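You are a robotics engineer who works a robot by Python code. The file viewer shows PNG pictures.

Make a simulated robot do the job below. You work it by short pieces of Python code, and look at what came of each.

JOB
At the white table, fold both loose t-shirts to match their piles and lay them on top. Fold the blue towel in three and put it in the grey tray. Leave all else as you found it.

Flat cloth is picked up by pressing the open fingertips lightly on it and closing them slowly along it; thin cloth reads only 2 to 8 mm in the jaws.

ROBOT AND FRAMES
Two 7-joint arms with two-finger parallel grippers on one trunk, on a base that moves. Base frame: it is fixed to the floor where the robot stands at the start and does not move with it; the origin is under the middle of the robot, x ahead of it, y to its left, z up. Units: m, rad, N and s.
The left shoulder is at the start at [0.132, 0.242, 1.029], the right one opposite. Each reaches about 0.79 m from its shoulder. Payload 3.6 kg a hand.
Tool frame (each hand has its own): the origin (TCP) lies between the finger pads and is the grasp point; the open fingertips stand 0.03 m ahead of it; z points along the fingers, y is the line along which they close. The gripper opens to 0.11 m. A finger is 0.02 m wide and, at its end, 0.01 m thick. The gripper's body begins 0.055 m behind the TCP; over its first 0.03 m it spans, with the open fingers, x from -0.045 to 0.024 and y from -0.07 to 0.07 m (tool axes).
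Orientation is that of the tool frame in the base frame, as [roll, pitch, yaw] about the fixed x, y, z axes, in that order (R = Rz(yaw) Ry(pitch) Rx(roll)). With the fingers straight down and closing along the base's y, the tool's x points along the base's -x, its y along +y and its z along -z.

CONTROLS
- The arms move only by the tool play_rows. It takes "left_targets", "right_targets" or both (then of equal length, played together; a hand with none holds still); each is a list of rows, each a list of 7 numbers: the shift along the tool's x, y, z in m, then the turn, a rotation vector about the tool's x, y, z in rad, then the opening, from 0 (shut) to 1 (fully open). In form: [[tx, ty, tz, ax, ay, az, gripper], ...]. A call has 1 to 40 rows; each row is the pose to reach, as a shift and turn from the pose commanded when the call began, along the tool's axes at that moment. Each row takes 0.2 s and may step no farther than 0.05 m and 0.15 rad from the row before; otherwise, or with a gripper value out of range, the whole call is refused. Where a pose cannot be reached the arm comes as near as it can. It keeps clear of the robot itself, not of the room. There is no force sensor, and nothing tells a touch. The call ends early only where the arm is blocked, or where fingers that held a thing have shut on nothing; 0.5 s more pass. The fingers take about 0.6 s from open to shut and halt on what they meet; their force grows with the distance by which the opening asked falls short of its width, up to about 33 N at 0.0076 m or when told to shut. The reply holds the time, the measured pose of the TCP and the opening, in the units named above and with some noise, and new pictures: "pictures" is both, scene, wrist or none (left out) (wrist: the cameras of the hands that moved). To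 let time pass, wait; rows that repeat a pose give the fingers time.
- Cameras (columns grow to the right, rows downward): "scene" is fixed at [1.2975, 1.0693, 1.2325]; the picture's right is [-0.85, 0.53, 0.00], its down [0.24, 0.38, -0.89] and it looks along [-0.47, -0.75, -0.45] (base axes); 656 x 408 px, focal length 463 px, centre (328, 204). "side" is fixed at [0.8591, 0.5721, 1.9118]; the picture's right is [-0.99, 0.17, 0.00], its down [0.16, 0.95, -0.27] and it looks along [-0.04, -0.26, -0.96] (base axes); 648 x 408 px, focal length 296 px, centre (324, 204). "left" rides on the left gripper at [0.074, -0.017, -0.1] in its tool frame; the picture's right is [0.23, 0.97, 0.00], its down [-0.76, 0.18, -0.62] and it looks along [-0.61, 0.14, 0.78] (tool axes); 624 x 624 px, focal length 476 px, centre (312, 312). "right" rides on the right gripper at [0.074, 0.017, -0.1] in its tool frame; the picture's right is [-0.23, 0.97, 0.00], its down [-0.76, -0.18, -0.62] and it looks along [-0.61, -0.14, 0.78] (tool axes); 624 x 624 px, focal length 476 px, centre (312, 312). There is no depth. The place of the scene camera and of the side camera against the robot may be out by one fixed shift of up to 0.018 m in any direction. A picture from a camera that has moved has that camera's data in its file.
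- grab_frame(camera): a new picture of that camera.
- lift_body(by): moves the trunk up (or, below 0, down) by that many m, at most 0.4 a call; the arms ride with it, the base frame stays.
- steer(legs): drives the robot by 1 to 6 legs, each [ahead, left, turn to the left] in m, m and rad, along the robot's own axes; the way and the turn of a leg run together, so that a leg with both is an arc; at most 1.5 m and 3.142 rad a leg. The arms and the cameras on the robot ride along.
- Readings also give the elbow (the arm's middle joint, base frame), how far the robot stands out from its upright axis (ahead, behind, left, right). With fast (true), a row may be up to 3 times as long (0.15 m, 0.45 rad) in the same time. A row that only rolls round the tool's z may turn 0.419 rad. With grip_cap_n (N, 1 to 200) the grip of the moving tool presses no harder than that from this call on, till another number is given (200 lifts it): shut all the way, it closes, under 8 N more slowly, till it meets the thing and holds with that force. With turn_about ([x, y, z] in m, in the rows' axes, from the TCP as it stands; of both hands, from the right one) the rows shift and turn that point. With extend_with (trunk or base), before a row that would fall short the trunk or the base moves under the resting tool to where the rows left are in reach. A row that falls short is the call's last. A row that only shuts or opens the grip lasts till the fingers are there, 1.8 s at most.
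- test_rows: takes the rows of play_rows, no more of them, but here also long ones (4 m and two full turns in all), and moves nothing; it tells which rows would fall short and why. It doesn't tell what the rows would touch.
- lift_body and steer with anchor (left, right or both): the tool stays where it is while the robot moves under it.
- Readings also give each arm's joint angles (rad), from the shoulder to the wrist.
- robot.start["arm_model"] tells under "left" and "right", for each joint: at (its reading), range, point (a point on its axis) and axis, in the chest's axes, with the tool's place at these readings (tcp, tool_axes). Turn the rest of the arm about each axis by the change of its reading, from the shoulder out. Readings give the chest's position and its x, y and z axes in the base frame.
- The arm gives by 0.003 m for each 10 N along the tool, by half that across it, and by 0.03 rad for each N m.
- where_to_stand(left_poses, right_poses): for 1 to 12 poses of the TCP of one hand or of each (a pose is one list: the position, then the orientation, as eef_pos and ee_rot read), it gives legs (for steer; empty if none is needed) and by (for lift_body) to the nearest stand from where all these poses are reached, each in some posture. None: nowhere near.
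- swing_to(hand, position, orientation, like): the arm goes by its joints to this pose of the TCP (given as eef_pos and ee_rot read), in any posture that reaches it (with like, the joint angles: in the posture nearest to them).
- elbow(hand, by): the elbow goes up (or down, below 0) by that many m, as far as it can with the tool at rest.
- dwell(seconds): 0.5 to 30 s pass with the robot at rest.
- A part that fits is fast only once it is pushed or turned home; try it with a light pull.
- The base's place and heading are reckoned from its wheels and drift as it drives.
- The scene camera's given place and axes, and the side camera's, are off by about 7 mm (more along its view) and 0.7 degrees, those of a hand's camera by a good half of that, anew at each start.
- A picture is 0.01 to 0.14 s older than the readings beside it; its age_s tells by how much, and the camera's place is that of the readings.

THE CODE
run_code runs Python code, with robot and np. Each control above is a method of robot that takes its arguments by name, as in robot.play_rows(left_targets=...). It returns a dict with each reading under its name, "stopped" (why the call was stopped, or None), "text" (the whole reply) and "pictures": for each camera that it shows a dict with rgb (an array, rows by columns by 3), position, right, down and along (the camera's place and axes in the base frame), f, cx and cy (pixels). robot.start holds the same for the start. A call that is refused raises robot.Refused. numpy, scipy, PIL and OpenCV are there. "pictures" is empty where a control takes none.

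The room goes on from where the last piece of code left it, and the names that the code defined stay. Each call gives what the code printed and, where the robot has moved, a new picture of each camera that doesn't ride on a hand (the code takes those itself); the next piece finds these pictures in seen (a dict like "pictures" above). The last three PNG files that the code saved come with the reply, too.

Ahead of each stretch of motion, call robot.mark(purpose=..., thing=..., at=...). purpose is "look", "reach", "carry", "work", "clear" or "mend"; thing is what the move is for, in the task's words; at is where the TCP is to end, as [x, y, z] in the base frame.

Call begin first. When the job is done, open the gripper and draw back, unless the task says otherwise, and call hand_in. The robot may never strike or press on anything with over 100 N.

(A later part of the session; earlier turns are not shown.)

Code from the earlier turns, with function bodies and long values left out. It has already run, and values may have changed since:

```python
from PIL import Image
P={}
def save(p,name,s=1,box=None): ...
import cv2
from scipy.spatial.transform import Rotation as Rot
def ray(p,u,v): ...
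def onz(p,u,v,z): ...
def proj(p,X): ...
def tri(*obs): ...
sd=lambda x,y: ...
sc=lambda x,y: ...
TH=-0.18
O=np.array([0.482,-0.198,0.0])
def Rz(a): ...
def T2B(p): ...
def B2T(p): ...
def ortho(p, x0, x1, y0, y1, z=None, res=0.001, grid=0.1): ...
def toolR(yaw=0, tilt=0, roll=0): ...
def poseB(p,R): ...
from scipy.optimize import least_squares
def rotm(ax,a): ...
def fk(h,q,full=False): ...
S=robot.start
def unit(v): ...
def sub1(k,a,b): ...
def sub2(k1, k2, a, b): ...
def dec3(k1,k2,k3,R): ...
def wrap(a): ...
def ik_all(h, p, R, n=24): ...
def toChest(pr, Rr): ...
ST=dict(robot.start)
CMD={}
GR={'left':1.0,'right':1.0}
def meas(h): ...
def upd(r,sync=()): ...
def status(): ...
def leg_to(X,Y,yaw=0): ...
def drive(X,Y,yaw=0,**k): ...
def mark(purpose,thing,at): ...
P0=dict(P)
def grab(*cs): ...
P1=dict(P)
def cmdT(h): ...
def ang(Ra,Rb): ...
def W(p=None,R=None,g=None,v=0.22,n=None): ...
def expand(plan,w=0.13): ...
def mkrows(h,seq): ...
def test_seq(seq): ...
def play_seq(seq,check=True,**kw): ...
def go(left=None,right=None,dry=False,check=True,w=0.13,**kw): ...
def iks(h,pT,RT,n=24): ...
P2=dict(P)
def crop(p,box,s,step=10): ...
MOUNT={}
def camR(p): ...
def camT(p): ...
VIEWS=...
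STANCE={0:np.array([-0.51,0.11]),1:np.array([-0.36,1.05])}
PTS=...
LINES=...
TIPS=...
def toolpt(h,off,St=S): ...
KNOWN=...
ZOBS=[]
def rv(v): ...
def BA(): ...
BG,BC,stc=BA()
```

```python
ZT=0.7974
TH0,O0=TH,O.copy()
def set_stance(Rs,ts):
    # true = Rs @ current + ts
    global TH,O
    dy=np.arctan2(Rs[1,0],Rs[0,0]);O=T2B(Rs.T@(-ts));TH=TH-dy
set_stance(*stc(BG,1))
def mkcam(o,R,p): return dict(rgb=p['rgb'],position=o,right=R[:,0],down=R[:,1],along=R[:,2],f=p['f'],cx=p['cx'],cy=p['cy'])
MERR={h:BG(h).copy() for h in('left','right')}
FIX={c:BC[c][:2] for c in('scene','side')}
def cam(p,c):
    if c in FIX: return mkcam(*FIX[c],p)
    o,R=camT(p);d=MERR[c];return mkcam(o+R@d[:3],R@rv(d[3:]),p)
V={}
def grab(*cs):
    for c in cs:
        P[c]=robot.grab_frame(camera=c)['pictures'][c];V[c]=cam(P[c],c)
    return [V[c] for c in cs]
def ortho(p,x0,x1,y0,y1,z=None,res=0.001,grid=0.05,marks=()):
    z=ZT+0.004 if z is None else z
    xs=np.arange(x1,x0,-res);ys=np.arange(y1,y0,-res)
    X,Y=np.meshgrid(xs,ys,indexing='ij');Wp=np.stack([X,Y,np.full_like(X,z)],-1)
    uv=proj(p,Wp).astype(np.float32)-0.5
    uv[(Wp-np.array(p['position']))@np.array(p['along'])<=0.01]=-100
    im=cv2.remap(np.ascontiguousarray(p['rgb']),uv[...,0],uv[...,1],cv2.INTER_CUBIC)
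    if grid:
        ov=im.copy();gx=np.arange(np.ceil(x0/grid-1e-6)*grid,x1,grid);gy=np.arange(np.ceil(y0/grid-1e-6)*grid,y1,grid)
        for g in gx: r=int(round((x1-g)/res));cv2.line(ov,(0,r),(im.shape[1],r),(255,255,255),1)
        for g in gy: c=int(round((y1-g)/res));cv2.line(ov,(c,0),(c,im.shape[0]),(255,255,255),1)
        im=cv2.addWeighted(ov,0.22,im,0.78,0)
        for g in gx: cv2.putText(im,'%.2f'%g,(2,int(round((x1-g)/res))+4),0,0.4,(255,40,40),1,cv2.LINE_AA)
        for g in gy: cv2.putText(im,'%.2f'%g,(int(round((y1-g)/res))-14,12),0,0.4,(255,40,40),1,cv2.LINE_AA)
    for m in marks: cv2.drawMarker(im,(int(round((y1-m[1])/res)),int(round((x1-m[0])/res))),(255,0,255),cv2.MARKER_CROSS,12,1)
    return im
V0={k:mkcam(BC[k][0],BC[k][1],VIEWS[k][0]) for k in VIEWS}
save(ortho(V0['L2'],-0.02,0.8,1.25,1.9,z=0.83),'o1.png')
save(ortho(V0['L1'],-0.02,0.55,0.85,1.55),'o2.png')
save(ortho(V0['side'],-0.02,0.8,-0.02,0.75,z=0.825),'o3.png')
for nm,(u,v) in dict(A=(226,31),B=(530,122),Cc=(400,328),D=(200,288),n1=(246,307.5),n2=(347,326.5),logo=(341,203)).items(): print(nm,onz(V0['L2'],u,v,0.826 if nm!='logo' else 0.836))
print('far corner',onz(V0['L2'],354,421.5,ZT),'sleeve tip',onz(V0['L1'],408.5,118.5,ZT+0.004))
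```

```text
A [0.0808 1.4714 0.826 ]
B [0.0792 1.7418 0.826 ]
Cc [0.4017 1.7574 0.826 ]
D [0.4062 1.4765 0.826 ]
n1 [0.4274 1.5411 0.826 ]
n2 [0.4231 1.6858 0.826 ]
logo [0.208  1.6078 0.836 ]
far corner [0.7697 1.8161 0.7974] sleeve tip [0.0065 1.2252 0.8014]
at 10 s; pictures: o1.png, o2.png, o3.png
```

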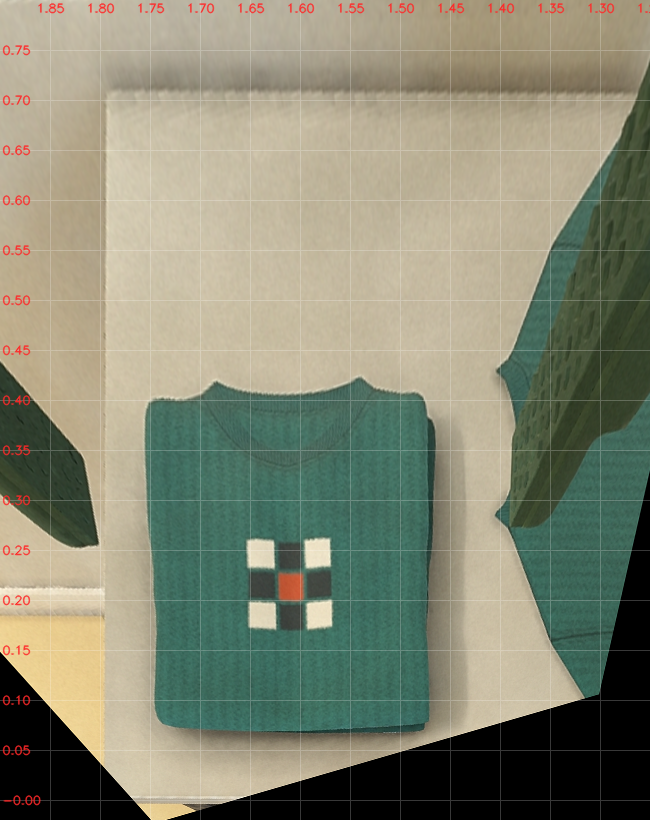

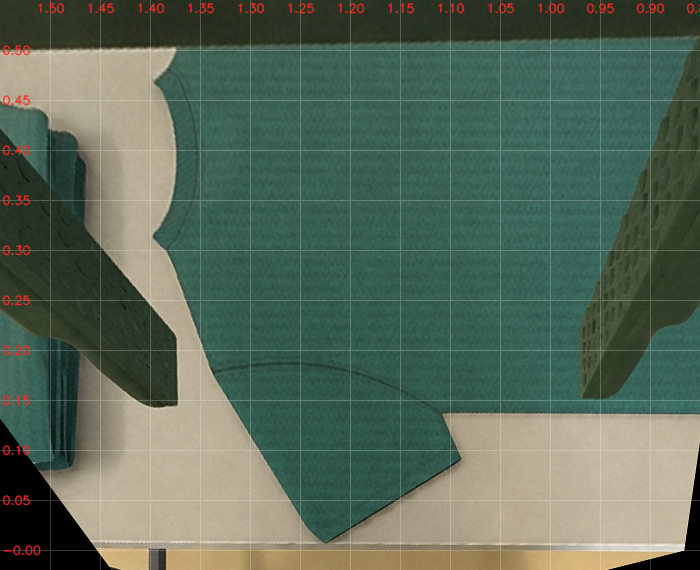

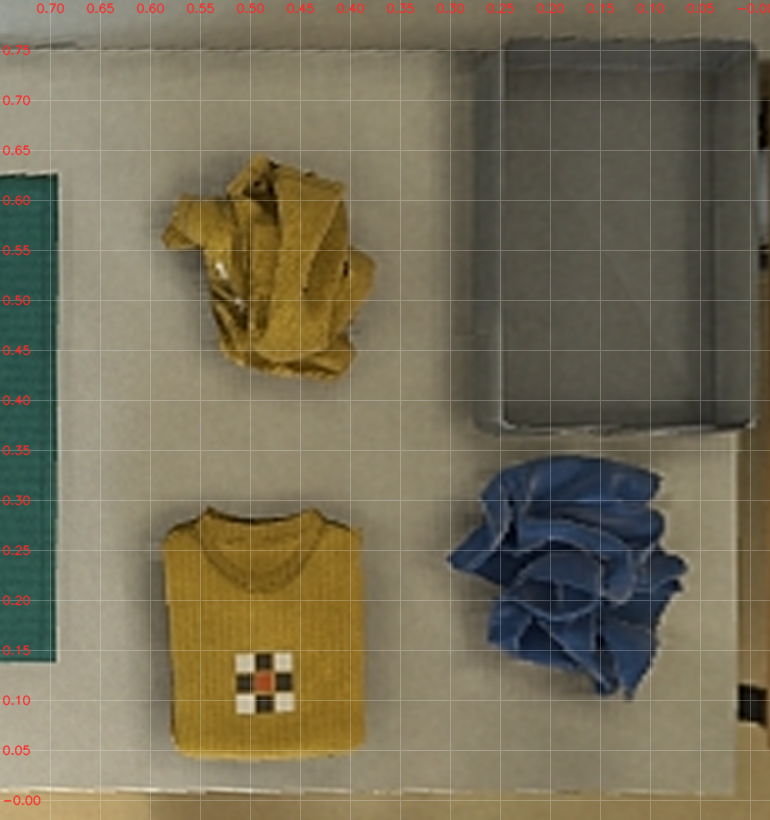

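```python
def chest_at(X,Y,yaw=0,up=0.15):
    # model from the two trunk heights seen so far
    pit=np.interp(up,[0,0.15,0.3,0.6],[0.32,0.149,0.0,0.0]);fx=np.interp(up,[0,0.15,0.3,0.6],[0.1157,0.049,-0.005,-0.005])
    return np.array([X,Y,0])+Rz(yaw)@np.array([fx,0,1.0355+up]),Rz(yaw)@Rot.from_euler('y',pit).as_matrix()
def margins(h,p,R,base,n=36,zmin=0.93):
    cc,Cc=chest_at(*base);so=ik_all(h,Cc.T@(np.array(p)-cc),Cc.T@R,n);sy=1 if h=='left' else -1
    out={}
    for br in(-1,1):
        s=[x for x in so if np.sign(x[0][5])==br and (Cc@x[2]+cc)[2]>zmin and sy*x[2][1]>0.15]
        if s: b=max(s,key=lambda x:x[1]);out[br]=(round(b[1],2),b[0][4:].round(1).tolist())
    return out
def tipP(tip,R): return np.array(tip,float)-0.03*R[:,2]
for h,tip,tilt,base in [('right',[0.148,0.73,0.8],0,(-0.36,1.04)),('right',[-0.06,0.745,0.82],0.4,(-0.49,1.04)),('right',[0.06,0.745,0.89],-0.3,(-0.49,1.04)),('right',[0.06,0.745,0.89],-0.3,(-0.28,1.0)),('right',[0.13,0.745,0.82],-0.8,(-0.28,1.0)),
   ('right',[0.415,0.73,0.8],0.3,(-0.22,1.0)),('right',[0.22,0.745,0.83],0.9,(-0.22,1.0)),
   ('left',[0.03,1.22,0.8],0,(-0.36,1.04)),('left',[-0.18,1.22,0.82],0.0,(-0.49,1.04)),('left',[0.10,1.22,0.96],-0.3,(-0.49,1.04)),('left',[0.10,1.22,0.96],-0.3,(-0.28,1.0)),('left',[0.24,1.22,0.83],-0.7,(-0.28,1.0)),
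   ('left',[0.535,1.22,0.8],0.45,(-0.22,1.0)),('left',[0.1,1.22,0.83],0.4,(-0.22,1.0))]:
    R=toolR(0,tilt);R2=R@Rz(np.pi)
    print(h,tip,tilt,base,'yaw0',margins(h,tipP(tip,R),R,base),'yaw180',margins(h,tipP(tip,R),R2,base))
```

```text
right [0.148, 0.73, 0.8] 0 (-0.36, 1.04) yaw0 {-1: (np.float64(0.99), [1.8, -1.7, 1.2]), 1: (np.float64(0.29), [2.6, 2.5, 2.3])} yaw180 {-1: (np.float64(0.99), [1.8, -1.7, -2.0]), 1: (np.float64(0.67), [-2.0, 1.3, 0.3])}
right [-0.06, 0.745, 0.82] 0.4 (-0.49, 1.04) yaw0 {-1: (np.float64(0.31), [1.1, -1.2, 1.7]), 1: (np.float64(0.15), [-2.7, 1.1, -1.9])} yaw180 {-1: (np.float64(0.31), [1.1, -1.2, -1.5]), 1: (np.float64(0.15), [-2.7, 1.0, 1.2])}
right [0.06, 0.745, 0.89] -0.3 (-0.49, 1.04) yaw0 {-1: (np.float64(0.57), [2.3, -2.3, 1.2]), 1: (np.float64(0.25), [-2.5, 2.3, 2.8])} yaw180 {-1: (np.float64(0.57), [2.3, -2.3, -1.9]), 1: (np.float64(0.79), [-2.0, 2.0, -0.2])}
right [0.06, 0.745, 0.89] -0.3 (-0.28, 1.0) yaw0 {-1: (np.float64(0.4), [2.2, -1.6, 1.5]), 1: (np.float64(0.4), [-1.9, 1.6, -2.6])} yaw180 {-1: (np.float64(0.4), [2.2, -1.6, -1.6]), 1: (np.float64(0.4), [-1.9, 1.6, 0.6])}
right [0.13, 0.745, 0.82] -0.8 (-0.28, 1.0) yaw0 {-1: (np.float64(0.11), [2.7, -2.5, 1.6]), 1: (np.float64(0.25), [-2.4, 2.5, 2.8])} yaw180 {-1: (np.float64(0.11), [2.7, -2.5, -1.6]), 1: (np.float64(0.62), [-1.9, 2.2, -0.2])}
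right [0.415, 0.73, 0.8] 0.3 (-0.22, 1.0) yaw0 {-1: (np.float64(1.01), [1.5, -1.3, 1.0]), 1: (np.float64(0.36), [-1.8, 0.9, -2.6])} yaw180 {-1: (np.float64(0.86), [1.5, -1.2, -2.1]), 1: (np.float64(0.75), [-2.1, 1.1, 0.4])}
right [0.22, 0.745, 0.83] 0.9 (-0.22, 1.0) yaw0 {-1: (np.float64(0.2), [0.3, -1.5, 2.4]), 1: (np.float64(0.2), [2.5, 1.5, -1.6])} yaw180 {-1: (np.float64(0.2), [0.3, -1.5, -0.7]), 1: (np.float64(0.2), [2.5, 1.5, 1.5])}
left [0.03, 1.22, 0.8] 0 (-0.36, 1.04) yaw0 {-1: (np.float64(0.48), [1.7, -2.2, 1.8]), 1: (np.float64(0.48), [-2.4, 1.5, -2.2])} yaw180 {-1: (np.float64(0.48), [1.7, -2.2, -1.3]), 1: (np.float64(0.48), [-2.4, 1.5, 0.9])}
left [-0.18, 1.22, 0.82] 0.0 (-0.49, 1.04) yaw0 {-1: (np.float64(0.17), [1.8, -2.4, 2.1]), 1: (np.float64(0.17), [-2.7, 1.8, -2.2])} yaw180 {-1: (np.float64(0.17), [1.8, -2.4, -1.0]), 1: (np.float64(0.17), [-2.7, 1.8, 0.9])}
left [0.1, 1.22, 0.96] -0.3 (-0.49, 1.04) yaw0 {-1: (np.float64(0.43), [2.4, -2.4, 1.3]), 1: (np.float64(0.33), [-2.5, 2.4, 2.7])} yaw180 {-1: (np.float64(0.43), [2.4, -2.4, -1.8]), 1: (np.float64(0.57), [-2.1, 2.2, -0.4])}
left [0.1, 1.22, 0.96] -0.3 (-0.28, 1.0) yaw0 {-1: (np.float64(0.37), [2.5, -1.7, 1.6]), 1: (np.float64(0.36), [-1.7, 1.7, -2.6])} yaw180 {-1: (np.float64(0.37), [2.5, -1.7, -1.6]), 1: (np.float64(0.53), [-2.1, 2.1, 0.4])}
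left [0.24, 1.22, 0.83] -0.7 (-0.28, 1.0) yaw0 {} yaw180 {}
left [0.535, 1.22, 0.8] 0.45 (-0.22, 1.0) yaw0 {} yaw180 {}
left [0.1, 1.22, 0.83] 0.4 (-0.22, 1.0) yaw0 {} yaw180 {}
at 10 s; pictures: none, as the robot has not moved
```

```python
def best_q(h,p,R,br=-1,zmin=0.95):
    so=[x for x in iks(h,p,R,48) if np.sign(x[0][5])==br and x[2][2]>zmin]
    return max(so,key=lambda x:x[1])
def swing(h,p,R,q):
    ps=poseB(p,R);r=robot.swing_to(hand=h,position=[float(x) for x in ps[:3]],orientation=[float(x) for x in ps[3:]],like=[float(x) for x in q]);upd(r,(h,))
    if not r.get('stopped') and np.linalg.norm(CMD[h][0]-T2B(p))<0.004: CMD[h]=(T2B(p),Rz(TH)@R)
    return r
def TW(tip,R,g=None,v=0.22,n=None): return W(tipP(tip,R),R,g,v,n)
R0=toolR(0,0)
b=best_q('right',[0.135,0.7245,0.95],R0);print(b)
mark('reach','green t-shirt',[0.135,0.7245,0.95])
swing('right',[0.135,0.7245,0.95],R0,b[0])
mark('reach','green t-shirt',[0.032,1.218,0.88])
go(left=[TW([0.032,1.218,0.85],R0,0.41)],right=[TW([0.148,0.7245,0.85],R0,0.41)]);status()
grab('left','right')
def tipsmark(h,z=None):
    p,R=cmdT(h);g=GR[h]*0.055
    return [p+R@np.array([x,y,0.03]) for x in(-0.01,0.01) for y in(-g-0.01,-g,g,g+0.01)]
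save(np.hstack([ortho(V['left'],-0.04,0.2,1.08,1.36,res=0.0005,marks=tipsmark('left')),ortho(V['right'],0.06,0.3,0.6,0.88,res=0.0005,marks=tipsmark('right'))]),'o1.png')
save(np.hstack([V['left']['rgb'][:480],V['right']['rgb'][:480]]),'hands.png')
```

```text
(array([ 1.6754,  1.0107, -1.6496,  1.7316,  2.073 , -1.7585,  1.2825]), np.float64(0.7816656142282823), array([-0.096 ,  0.5533,  1.1731]))
left T [0.0307 1.2184 0.8809] err [-1.2  0.6  0.9] z [-0.  0. -1.] y [-0.  1.  0.] gap 0.0452 q [ 1.85  0.69 -2.12  2.09  1.79 -1.31  1.76]
right T [0.1478 0.7244 0.8792] err [-0.2 -0.  -0.8] z [-0. -0. -1.] y [-0.  1. -0.] gap 0.045 q [ 1.51  0.94 -1.63  1.61  1.92 -1.61  1.18]
base T [-0.3616  1.0388] 0.017 chest [-0.3126  1.0405  1.1865] pitch 0.148 t 18.4
at 18 s; pictures: scene, side, o1.png, hands.png
```

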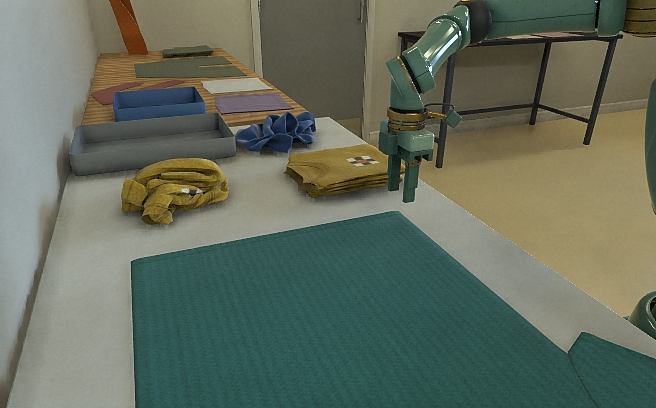

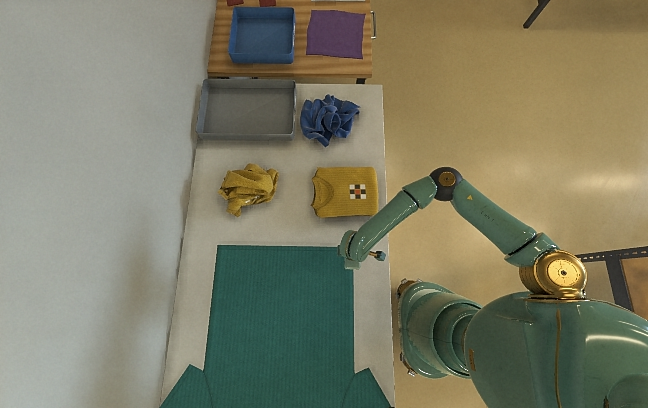

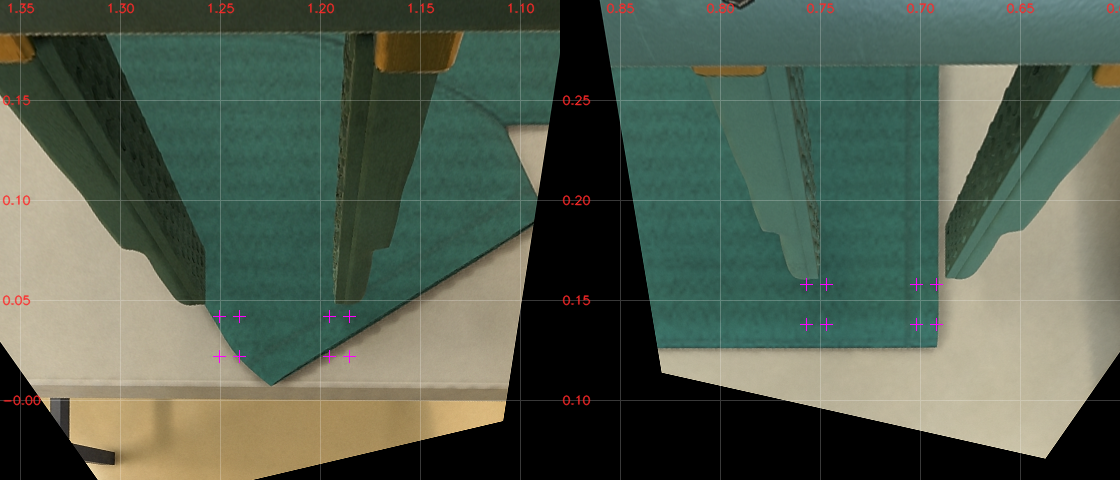

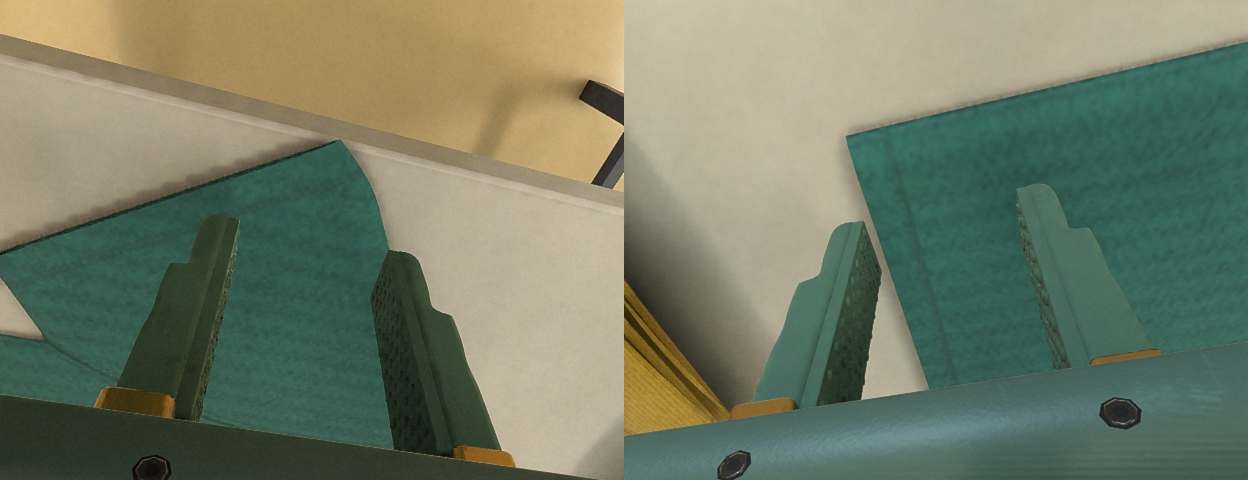

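```python
print([k for k in robot.grab_frame(camera='scene')])
def avg(n=8):
    acc={'left':[],'right':[]};gp={'left':[],'right':[]}
    for i in range(n):
        r=robot.grab_frame(camera='scene')
        if 'left_eef_pos' not in r: r=ST
        for h in acc: acc[h].append(r[h+'_eef_pos']);gp[h].append(r[h+'_finger_gap'])
    return {h:((np.mean(acc[h],0)-CMD[h][0])*1000).round(1) for h in acc},{h:np.std(acc[h],0).round(4) for h in acc}
print(avg())
mark('reach','green t-shirt',[0.036,1.219,ZT+0.031])
go(left=[TW([0.036,1.219,ZT+0.015],R0),TW([0.036,1.219,ZT+0.001],R0,v=0.04)],right=[TW([0.140,0.7245,ZT+0.015],R0),TW([0.140,0.7245,ZT+0.001],R0,v=0.04)]);status();print(avg())
```

```text
['stopped', 'text', 'taken', 'pictures']
({'left': array([-1.2,  0.6,  0.9]), 'right': array([-0.2, -0. , -0.8])}, {'left': array([0., 0., 0.]), 'right': array([0., 0., 0.])})
left T [0.035  1.2188 0.8325] err [-1.   0.   4.1] z [ 0. -0. -1.] y [-0.  1. -0.] gap 0.0451 q [ 1.72  0.66 -2.14  2.    1.66 -1.24  1.73]
right T [0.1399 0.7244 0.8289] err [-0.1 -0.1  0.5] z [-0. -0. -1.] y [-0.  1. -0.] gap 0.045 q [ 1.4   0.92 -1.64  1.56  1.8  -1.49  1.13]
base T [-0.3616  1.0388] 0.017 chest [-0.3132  1.0403  1.1867] pitch 0.148 t 19.4
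({'left': array([-1. ,  0. ,  4.1]), 'right': array([-0.1, -0.1,  0.5])}, {'left': array([0., 0., 0.]), 'right': array([0., 0., 0.])})
at 19 s; pictures: scene, side
```

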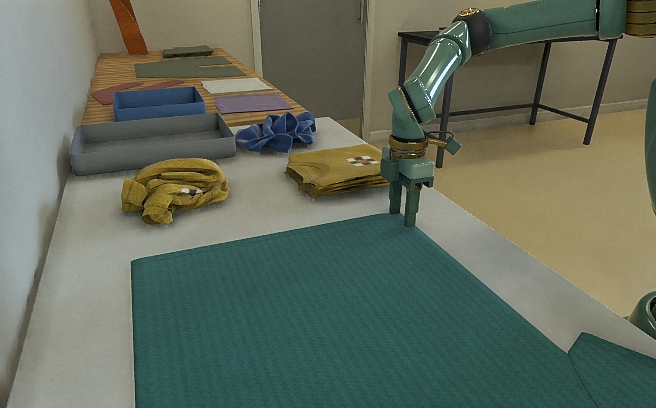

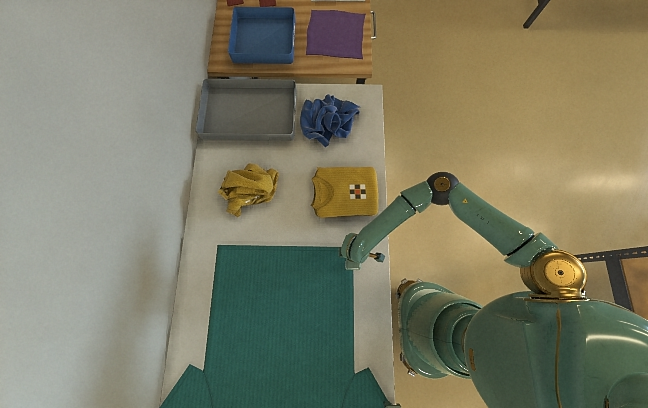

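```python
def avg(n=6):
    out={}
    for h in('left','right'):
        a=[]
        for i in range(n):
            p=robot.grab_frame(camera=h)['pictures'][h];a.append(np.array(p['position'])-CMD[h][1]@MOUNT[h][0]-CMD[h][0])
        out[h]=((np.mean(a,0)*1000).round(1),(np.std(a,0)*1000).round(1))
    return out
print(avg())
def hands(name='hands.png',box=(0,0,624,480),s=1):
    grab('left','right');save(np.hstack([V[h]['rgb'][box[1]:box[3],box[0]:box[2]] for h in('left','right')]),name,s)
hands(box=(120,90,500,400),s=2)
```

```text
{'left': (array([-0.8,  0.4,  4.6]), array([0., 0., 0.])), 'right': (array([ 0.4, -0. ,  0.6]), array([0., 0., 0.]))}
at 19 s; pictures: hands.png
```

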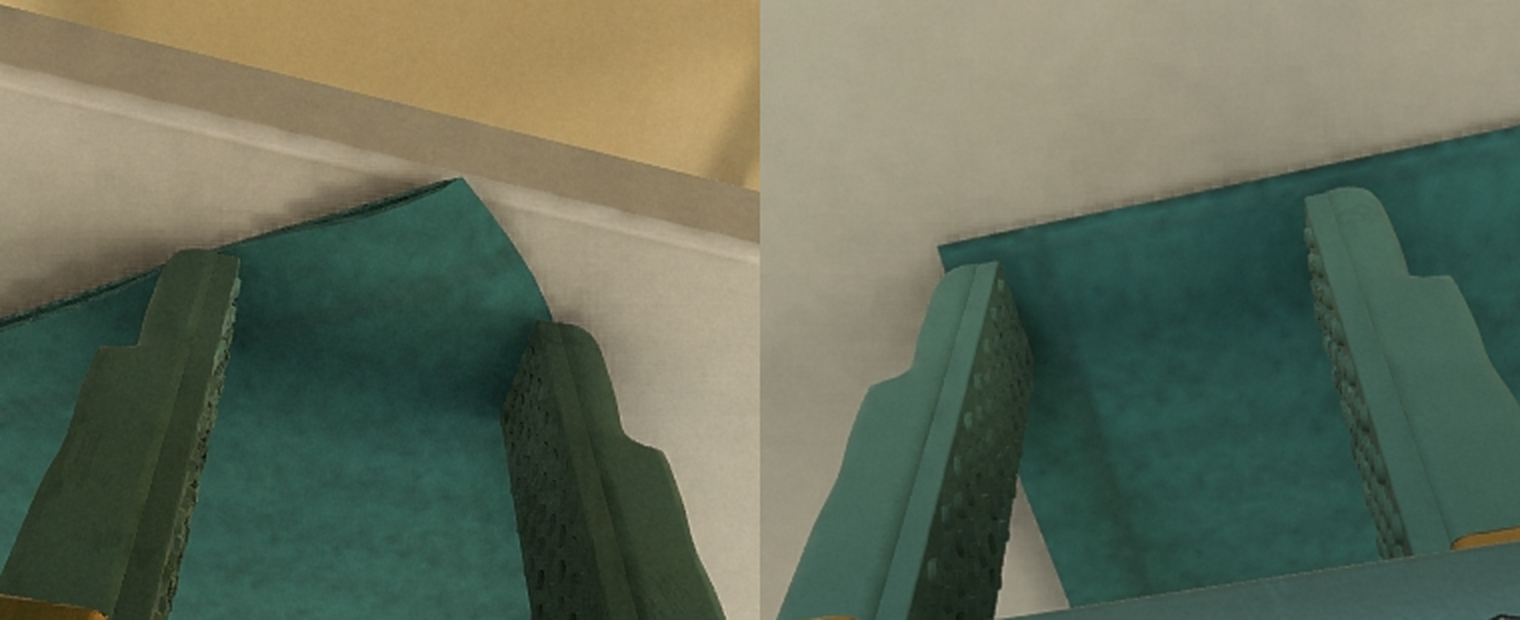

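```python
mark('reach','green t-shirt',[0.036,1.219,ZT+0.033])
go(left=[TW([0.036,1.219,ZT+0.003],R0)],right=[TW([0.140,0.7245,ZT-0.0015],R0)]);status()
go(left=[TW([0.036,1.219,ZT+0.003],R0,0,n=7),W(n=1)],right=[TW([0.140,0.744,ZT-0.0015],R0,0,n=7),W(n=1)]);status()
hands(box=(120,90,500,400),s=2)
```

```text
left T [0.0348 1.2189 0.8327] err [-1.1  0.1  2.3] z [ 0. -0. -1.] y [-0.  1. -0.] gap 0.0451 q [ 1.72  0.66 -2.14  2.    1.66 -1.24  1.74]
right T [0.14   0.7244 0.8284] err [-0.  -0.1  2.5] z [-0.   -0.01 -1.  ] y [-0.    1.   -0.01] gap 0.045 q [ 1.4   0.92 -1.64  1.56  1.8  -1.49  1.13]
base T [-0.3615  1.0389] 0.017 chest [-0.3132  1.0405  1.1865] pitch 0.148 t 19.9
left T [0.035  1.2183 0.8328] err [-1.1 -0.5  2.4] z [ 0. -0. -1.] y [-0.  1. -0.] gap 0.0034 q [ 1.72  0.66 -2.14  2.    1.66 -1.25  1.74]
right T [0.141  0.7427 0.8282] err [ 0.7 -1.4  2.3] z [-0. -0. -1.] y [ 0.  1. -0.] gap 0.0037 q [ 1.4   0.88 -1.64  1.58  1.79 -1.5   1.19]
base T [-0.3616  1.0388] 0.017 chest [-0.3131  1.0402  1.1865] pitch 0.148 t 21.6
at 22 s; pictures: scene, side, hands.png
```

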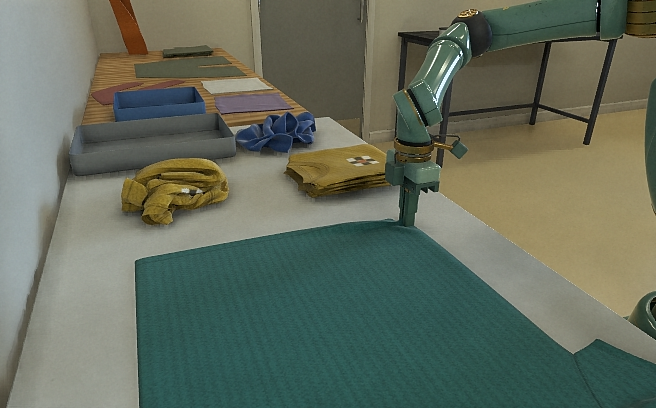

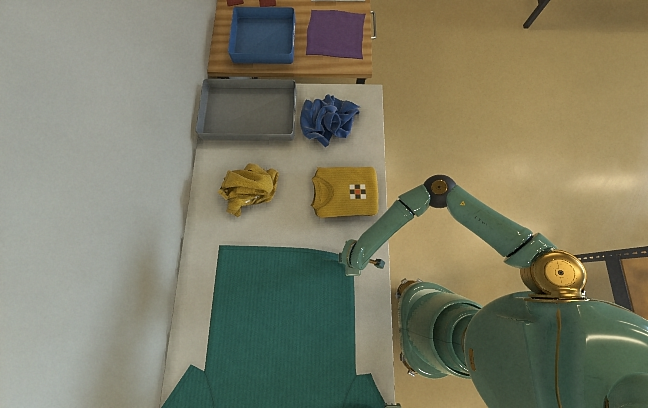

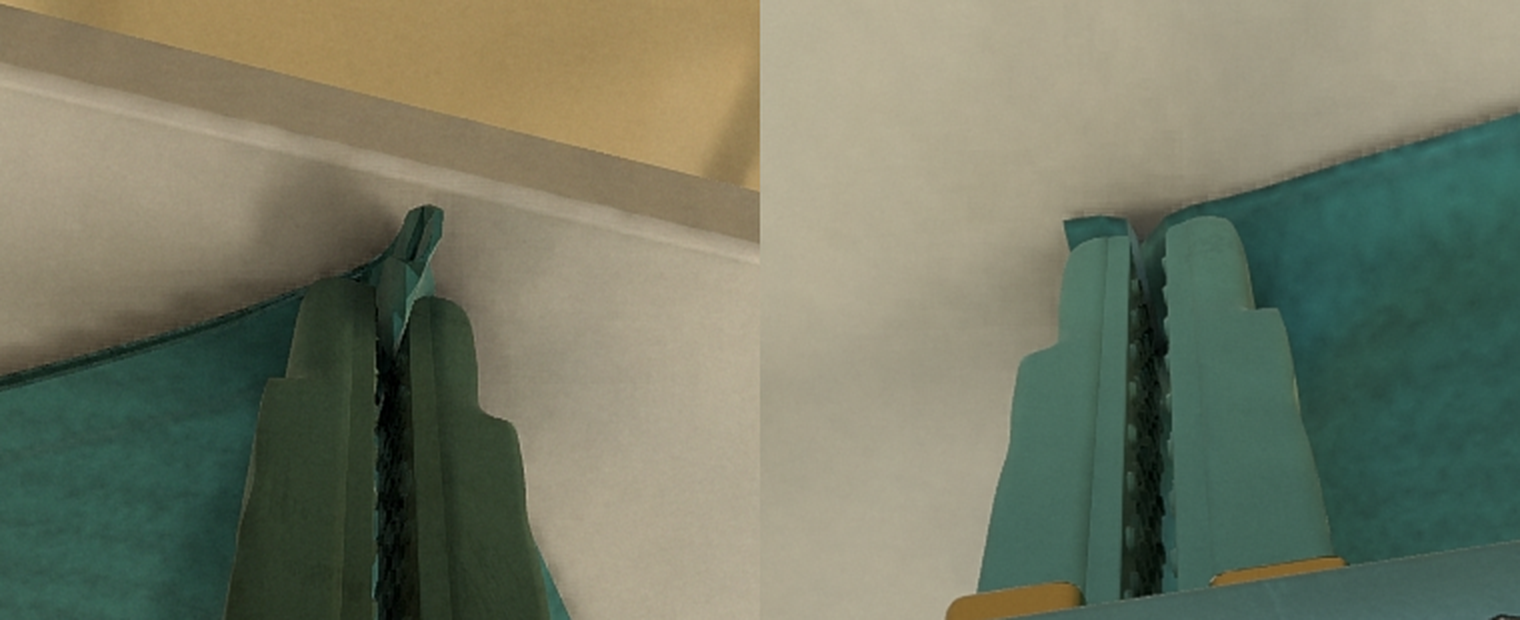

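```python
mark('work','green t-shirt',[-0.04,1.219,ZT+0.05])
go(left=[TW([0.028,1.219,ZT+0.022],R0,v=0.08),TW([-0.04,1.219,ZT+0.022],R0,v=0.1)],right=[TW([0.132,0.744,ZT+0.018],R0,v=0.08),TW([0.064,0.744,ZT+0.018],R0,v=0.1)]);status()
hands()
grab('side');save(ortho(V['side'],-0.1,0.8,0.6,1.25),'o1.png')
```

```text
left T [-0.0407  1.2195  0.8498] err [-0.6  0.6  0.4] z [-0.  0. -1.] y [0. 1. 0.] gap 0.0034 q [ 1.76  0.72 -2.19  2.29  1.55 -1.32  2.  ]
right T [0.0641 0.7442 0.8451] err [ 0.2  0.2 -0.3] z [-0.  0. -1.] y [0. 1. 0.] gap 0.0037 q [ 1.4   1.07 -1.67  1.94  1.73 -1.52  1.38]
base T [-0.3615  1.0389] 0.017 chest [-0.3123  1.0402  1.1864] pitch 0.149 t 23.4
at 24 s; pictures: scene, side, hands.png, o1.png
```

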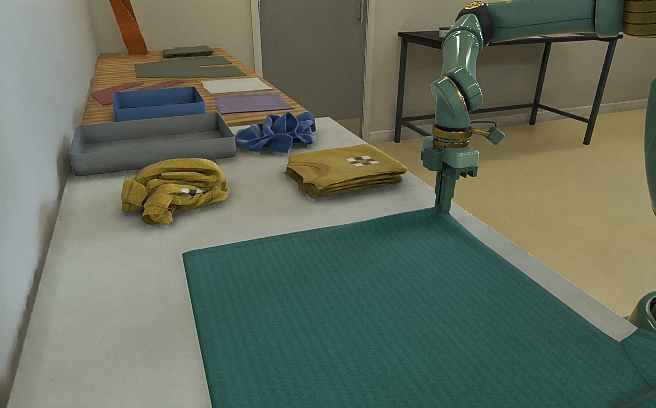

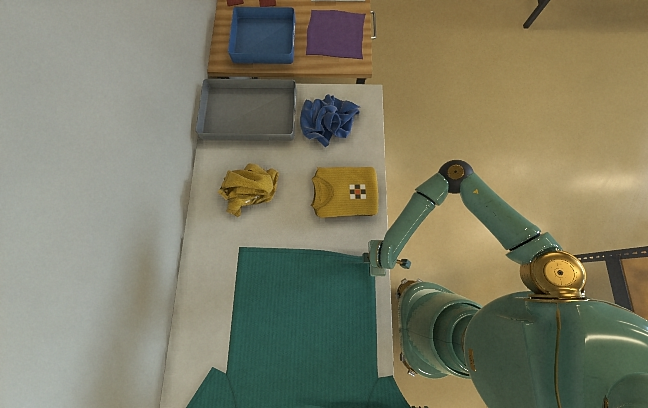

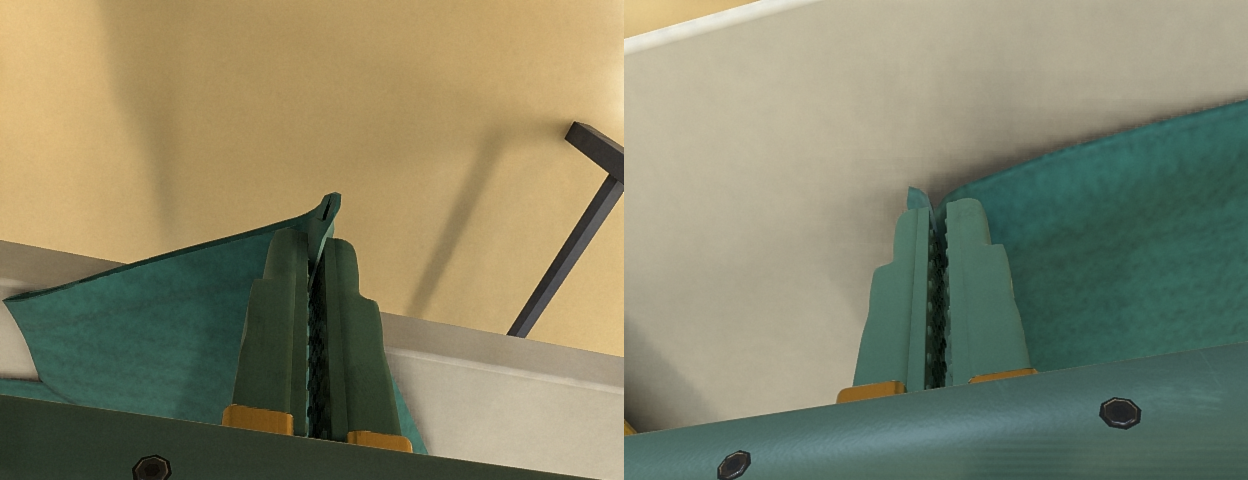

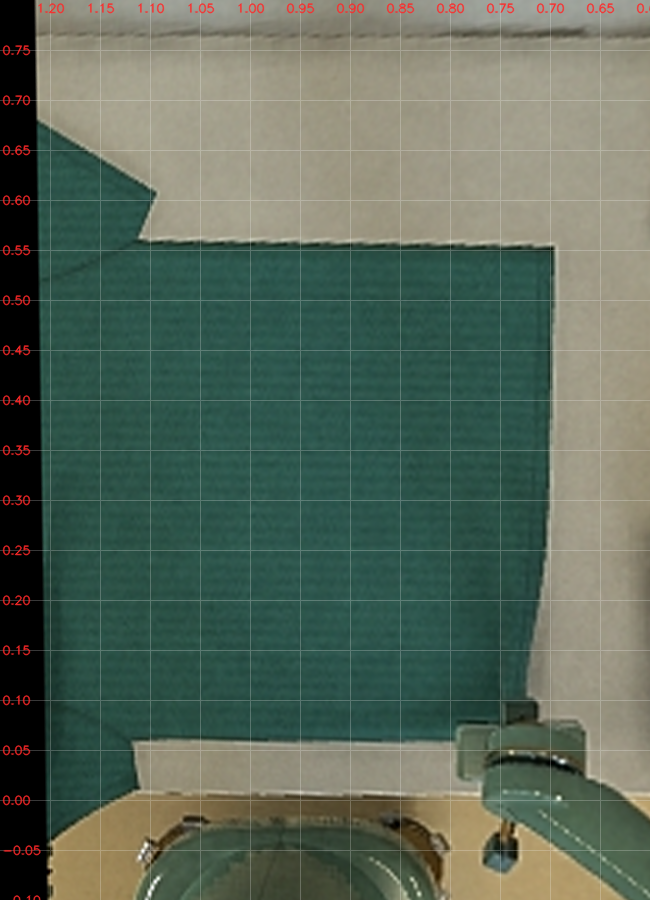

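```python
mark('work','green t-shirt',[-0.165,1.219,ZT+0.05])
drive(-0.487,1.039,0.017);status()
hands()
grab('side');save(ortho(V['side'],-0.2,0.7,0.6,1.25),'o1.png')
```

```text
left T [-0.1723  1.219   0.8504] err [0. 0. 0.] z [-0.01  0.   -1.  ] y [0. 1. 0.] gap 0.0034 q [ 1.76  0.72 -2.19  2.3   1.55 -1.32  2.  ]
right T [-0.0657  0.7453  0.8448] err [0. 0. 0.] z [-0.  0. -1.] y [0. 1. 0.] gap 0.0036 q [ 1.4   1.07 -1.67  1.94  1.73 -1.52  1.38]
base T [-0.4998  1.0395] 0.017 chest [-0.4433  1.04    1.1863] pitch 0.149 t 25.4
at 26 s; pictures: scene, side, hands.png, o1.png
```

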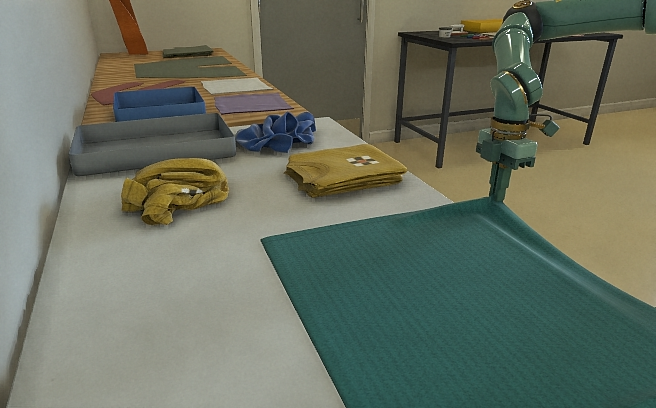

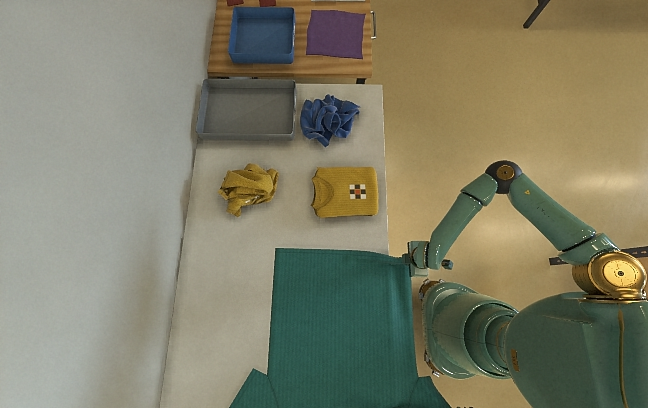

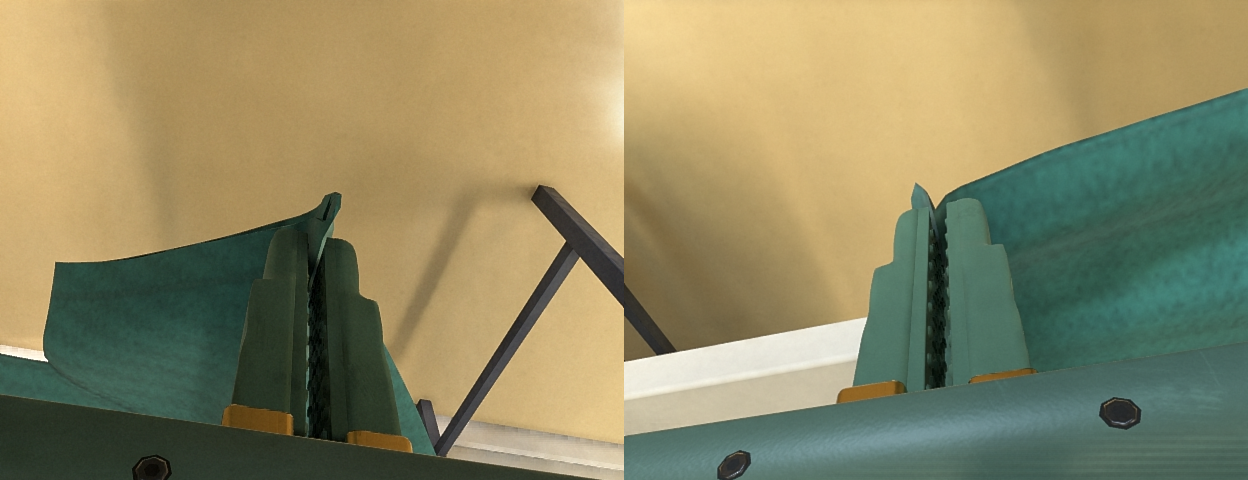

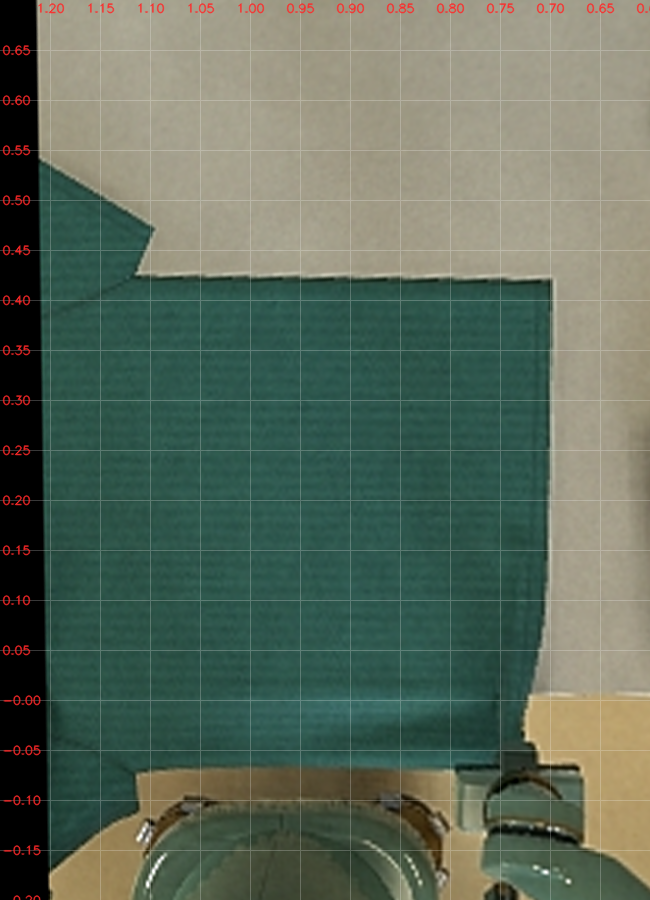

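```python
def arc(xf,s,Y,angs,tilts,sgn=1,h=0.96,z0=0.006,v=0.16):
    return [TW([xf-sgn*s*np.cos(a),Y,ZT+z0+h*s*np.sin(a)],toolR(0,t),v=v) for a,t in zip(np.radians(angs),tilts)]
angs=[25,45,65,85,100]
L=arc(0.033,0.204,1.219,angs,[0,-0.05,-0.1,-0.18,-0.25],h=0.93);Rr=arc(0.026,0.092,0.745,angs,[-0.05,-0.12,-0.2,-0.3,-0.38],h=0.93)
mark('work','green t-shirt',L[-1]['p'])
go(left=L,right=Rr);status();hands()
```

```text
left T [0.0753 1.2192 1.0203] err [-0.5  0.3  1. ] z [-0.25 -0.   -0.97] y [-0.  1.  0.] gap 0.0034 q [ 1.93  0.32 -1.94  1.    2.7  -2.    1.27]
right T [0.0524 0.7448 0.9164] err [-0.8 -0.1  0.9] z [-0.37  0.   -0.93] y [ 0.  1. -0.] gap 0.0036 q [ 1.61  0.6  -1.69  1.03  2.48 -2.12  1.17]
base T [-0.4996  1.0395] 0.017 chest [-0.4433  1.04    1.1858] pitch 0.149 t 29.2
at 31 s; pictures: scene, side, hands.png
```

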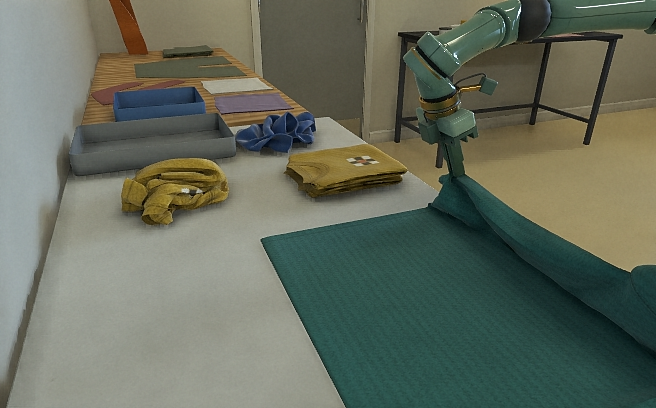

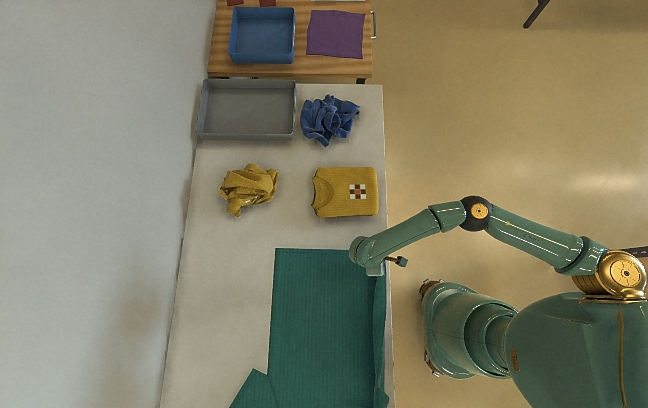

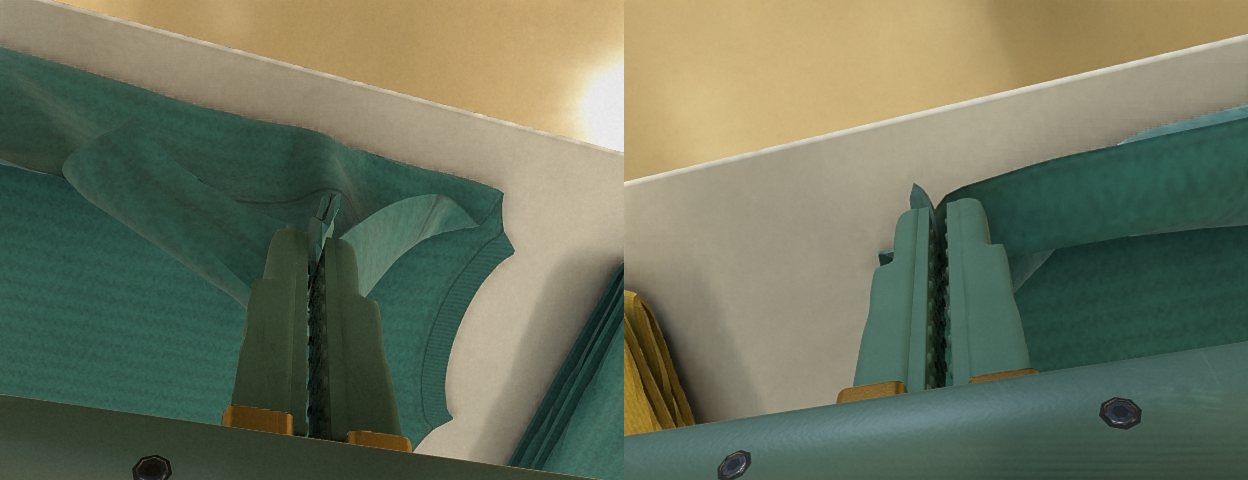

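```python
mark('work','green t-shirt',cmdT('left')[0])
r=drive(-0.235,0.93,-0.1,anchor='both');print(r['text'][:300]);status();hands()
```

```text
t: 37.8
left_eef_pos: [0.7732, 0.9993, 1.0199]
left_ee_rot: [3.14, -0.251, 2.969]
left_finger_gap: 0.0034
left_joint angles: [2.3, 1.421, -2.096, 2.428, 2.566, -2.039, 1.777]
left_elbow: [0.7039, 1.2561, 1.21]
right_eef_pos: [0.6671, 0.5367, 0.9158]
right_ee_rot: [3.14, -0.382, 2.965]
right_finger_g
left T [0.0731 1.219  1.0199] err [0. 0. 0.] z [-0.25  0.   -0.97] y [-0.  1.  0.] gap 0.0034 q [ 2.3   1.42 -2.1   2.43  2.57 -2.04  1.78]
right T [0.049  0.745  0.9158] err [0. 0. 0.] z [-0.37  0.   -0.93] y [0. 1. 0.] gap 0.0036 q [ 1.63  0.73 -1.8   2.19  2.26 -1.75  1.88]
base T [-0.2316  0.9338] -0.109 chest [-0.1825  0.9254  1.186 ] pitch 0.149 t 37.8
at 39 s; pictures: scene, side, hands.png
```

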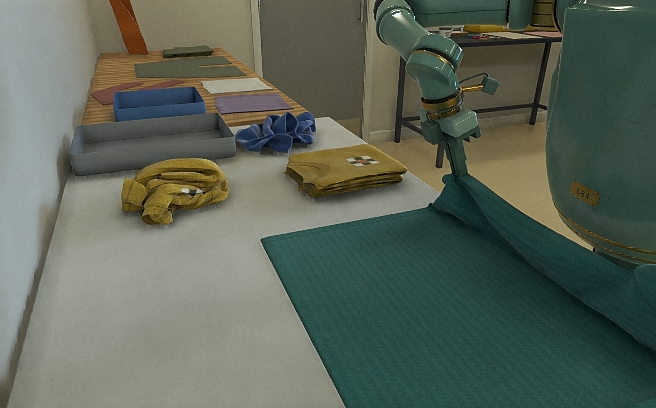

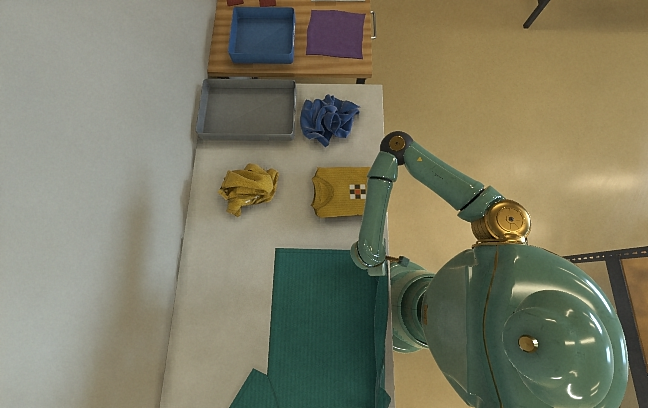

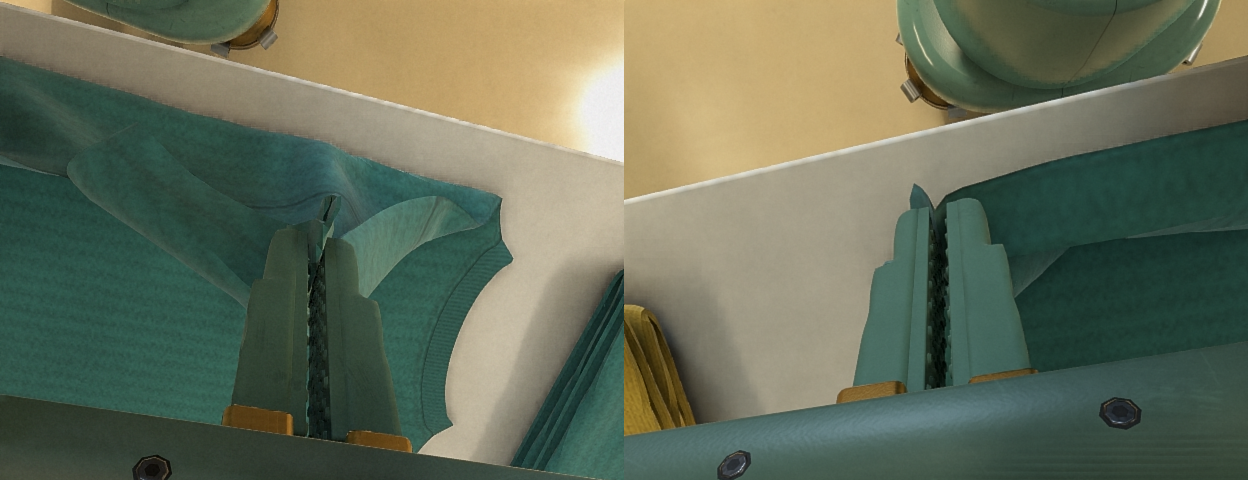

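```python
L=[TW([0.13,1.219,ZT+0.155],toolR(0,-0.45),v=0.16),TW([0.185,1.219,ZT+0.10],toolR(0,-0.6),v=0.16),TW([0.212,1.219,ZT+0.04],toolR(0,-0.7),v=0.12)]
Rr=[TW([0.066,0.742,ZT+0.08],toolR(0,-0.6)),TW([0.088,0.740,ZT+0.06],toolR(0,-0.8)),TW([0.098,0.738,ZT+0.035],toolR(0,-0.92))]
mark('work','green t-shirt',L[-1]['p'])
go(left=L,right=Rr);status();hands()
```

```text
left T [0.2305 1.2185 0.8603] err [-0.9 -0.4 -0. ] z [-0.64  0.   -0.77] y [ 0.  1. -0.] gap 0.0034 q [ 1.64  0.74 -2.05  1.23  2.73 -2.03  1.16]
right T [0.1221 0.7384 0.8505] err [ 0.3  0.3 -0.1] z [-0.8   0.   -0.61] y [ 0.  1. -0.] gap 0.0036 q [ 1.39  0.41 -1.77  1.3   2.86 -2.29  1.65]
base T [-0.2316  0.9338] -0.109 chest [-0.1826  0.9254  1.1855] pitch 0.149 t 42.7
at 43 s; pictures: scene, side, hands.png
```

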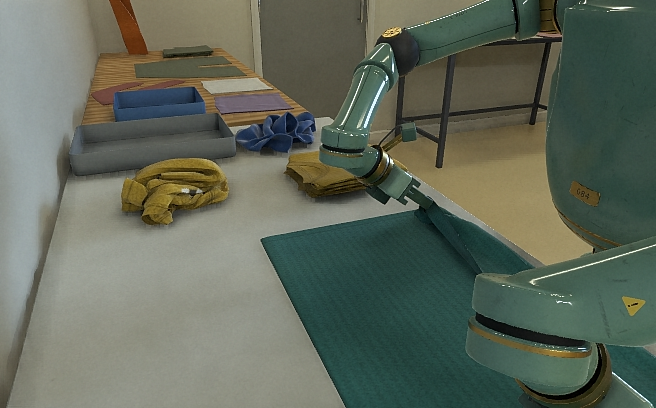

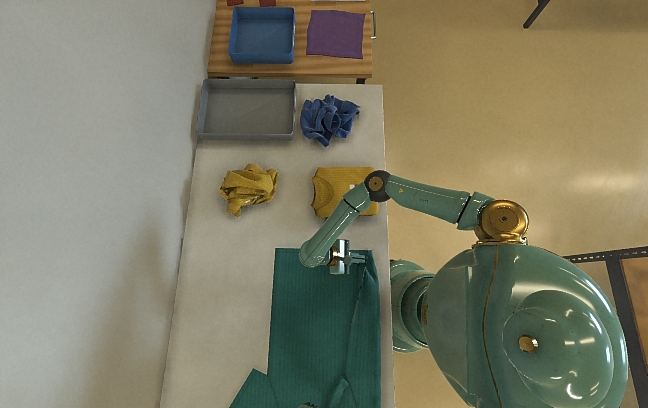

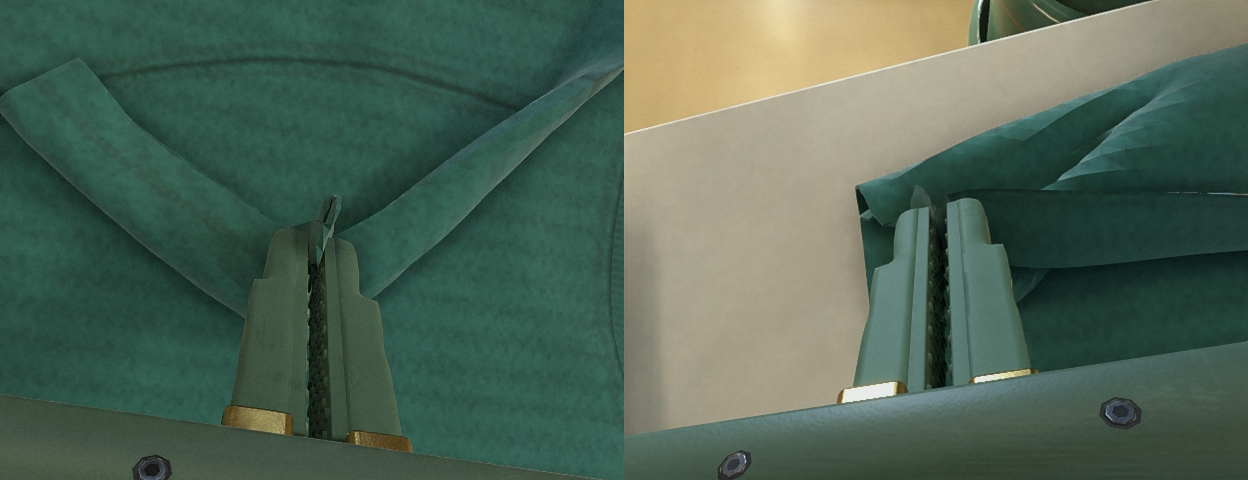

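```python
grab('side','scene')
save(np.hstack([ortho(V['side'],-0.05,0.5,0.62,1.23),]),'o1.png')
save(np.hstack([ortho(V['right'],-0.05,0.2,0.62,0.95,res=0.0005),ortho(V['left'],0.0,0.25,1.08,1.38,res=0.0005)]),'o2.png')
save(V['scene'],'a.png',4,(360,150,600,320))
```

```text
at 43 s; pictures: o1.png, o2.png, a.png
```

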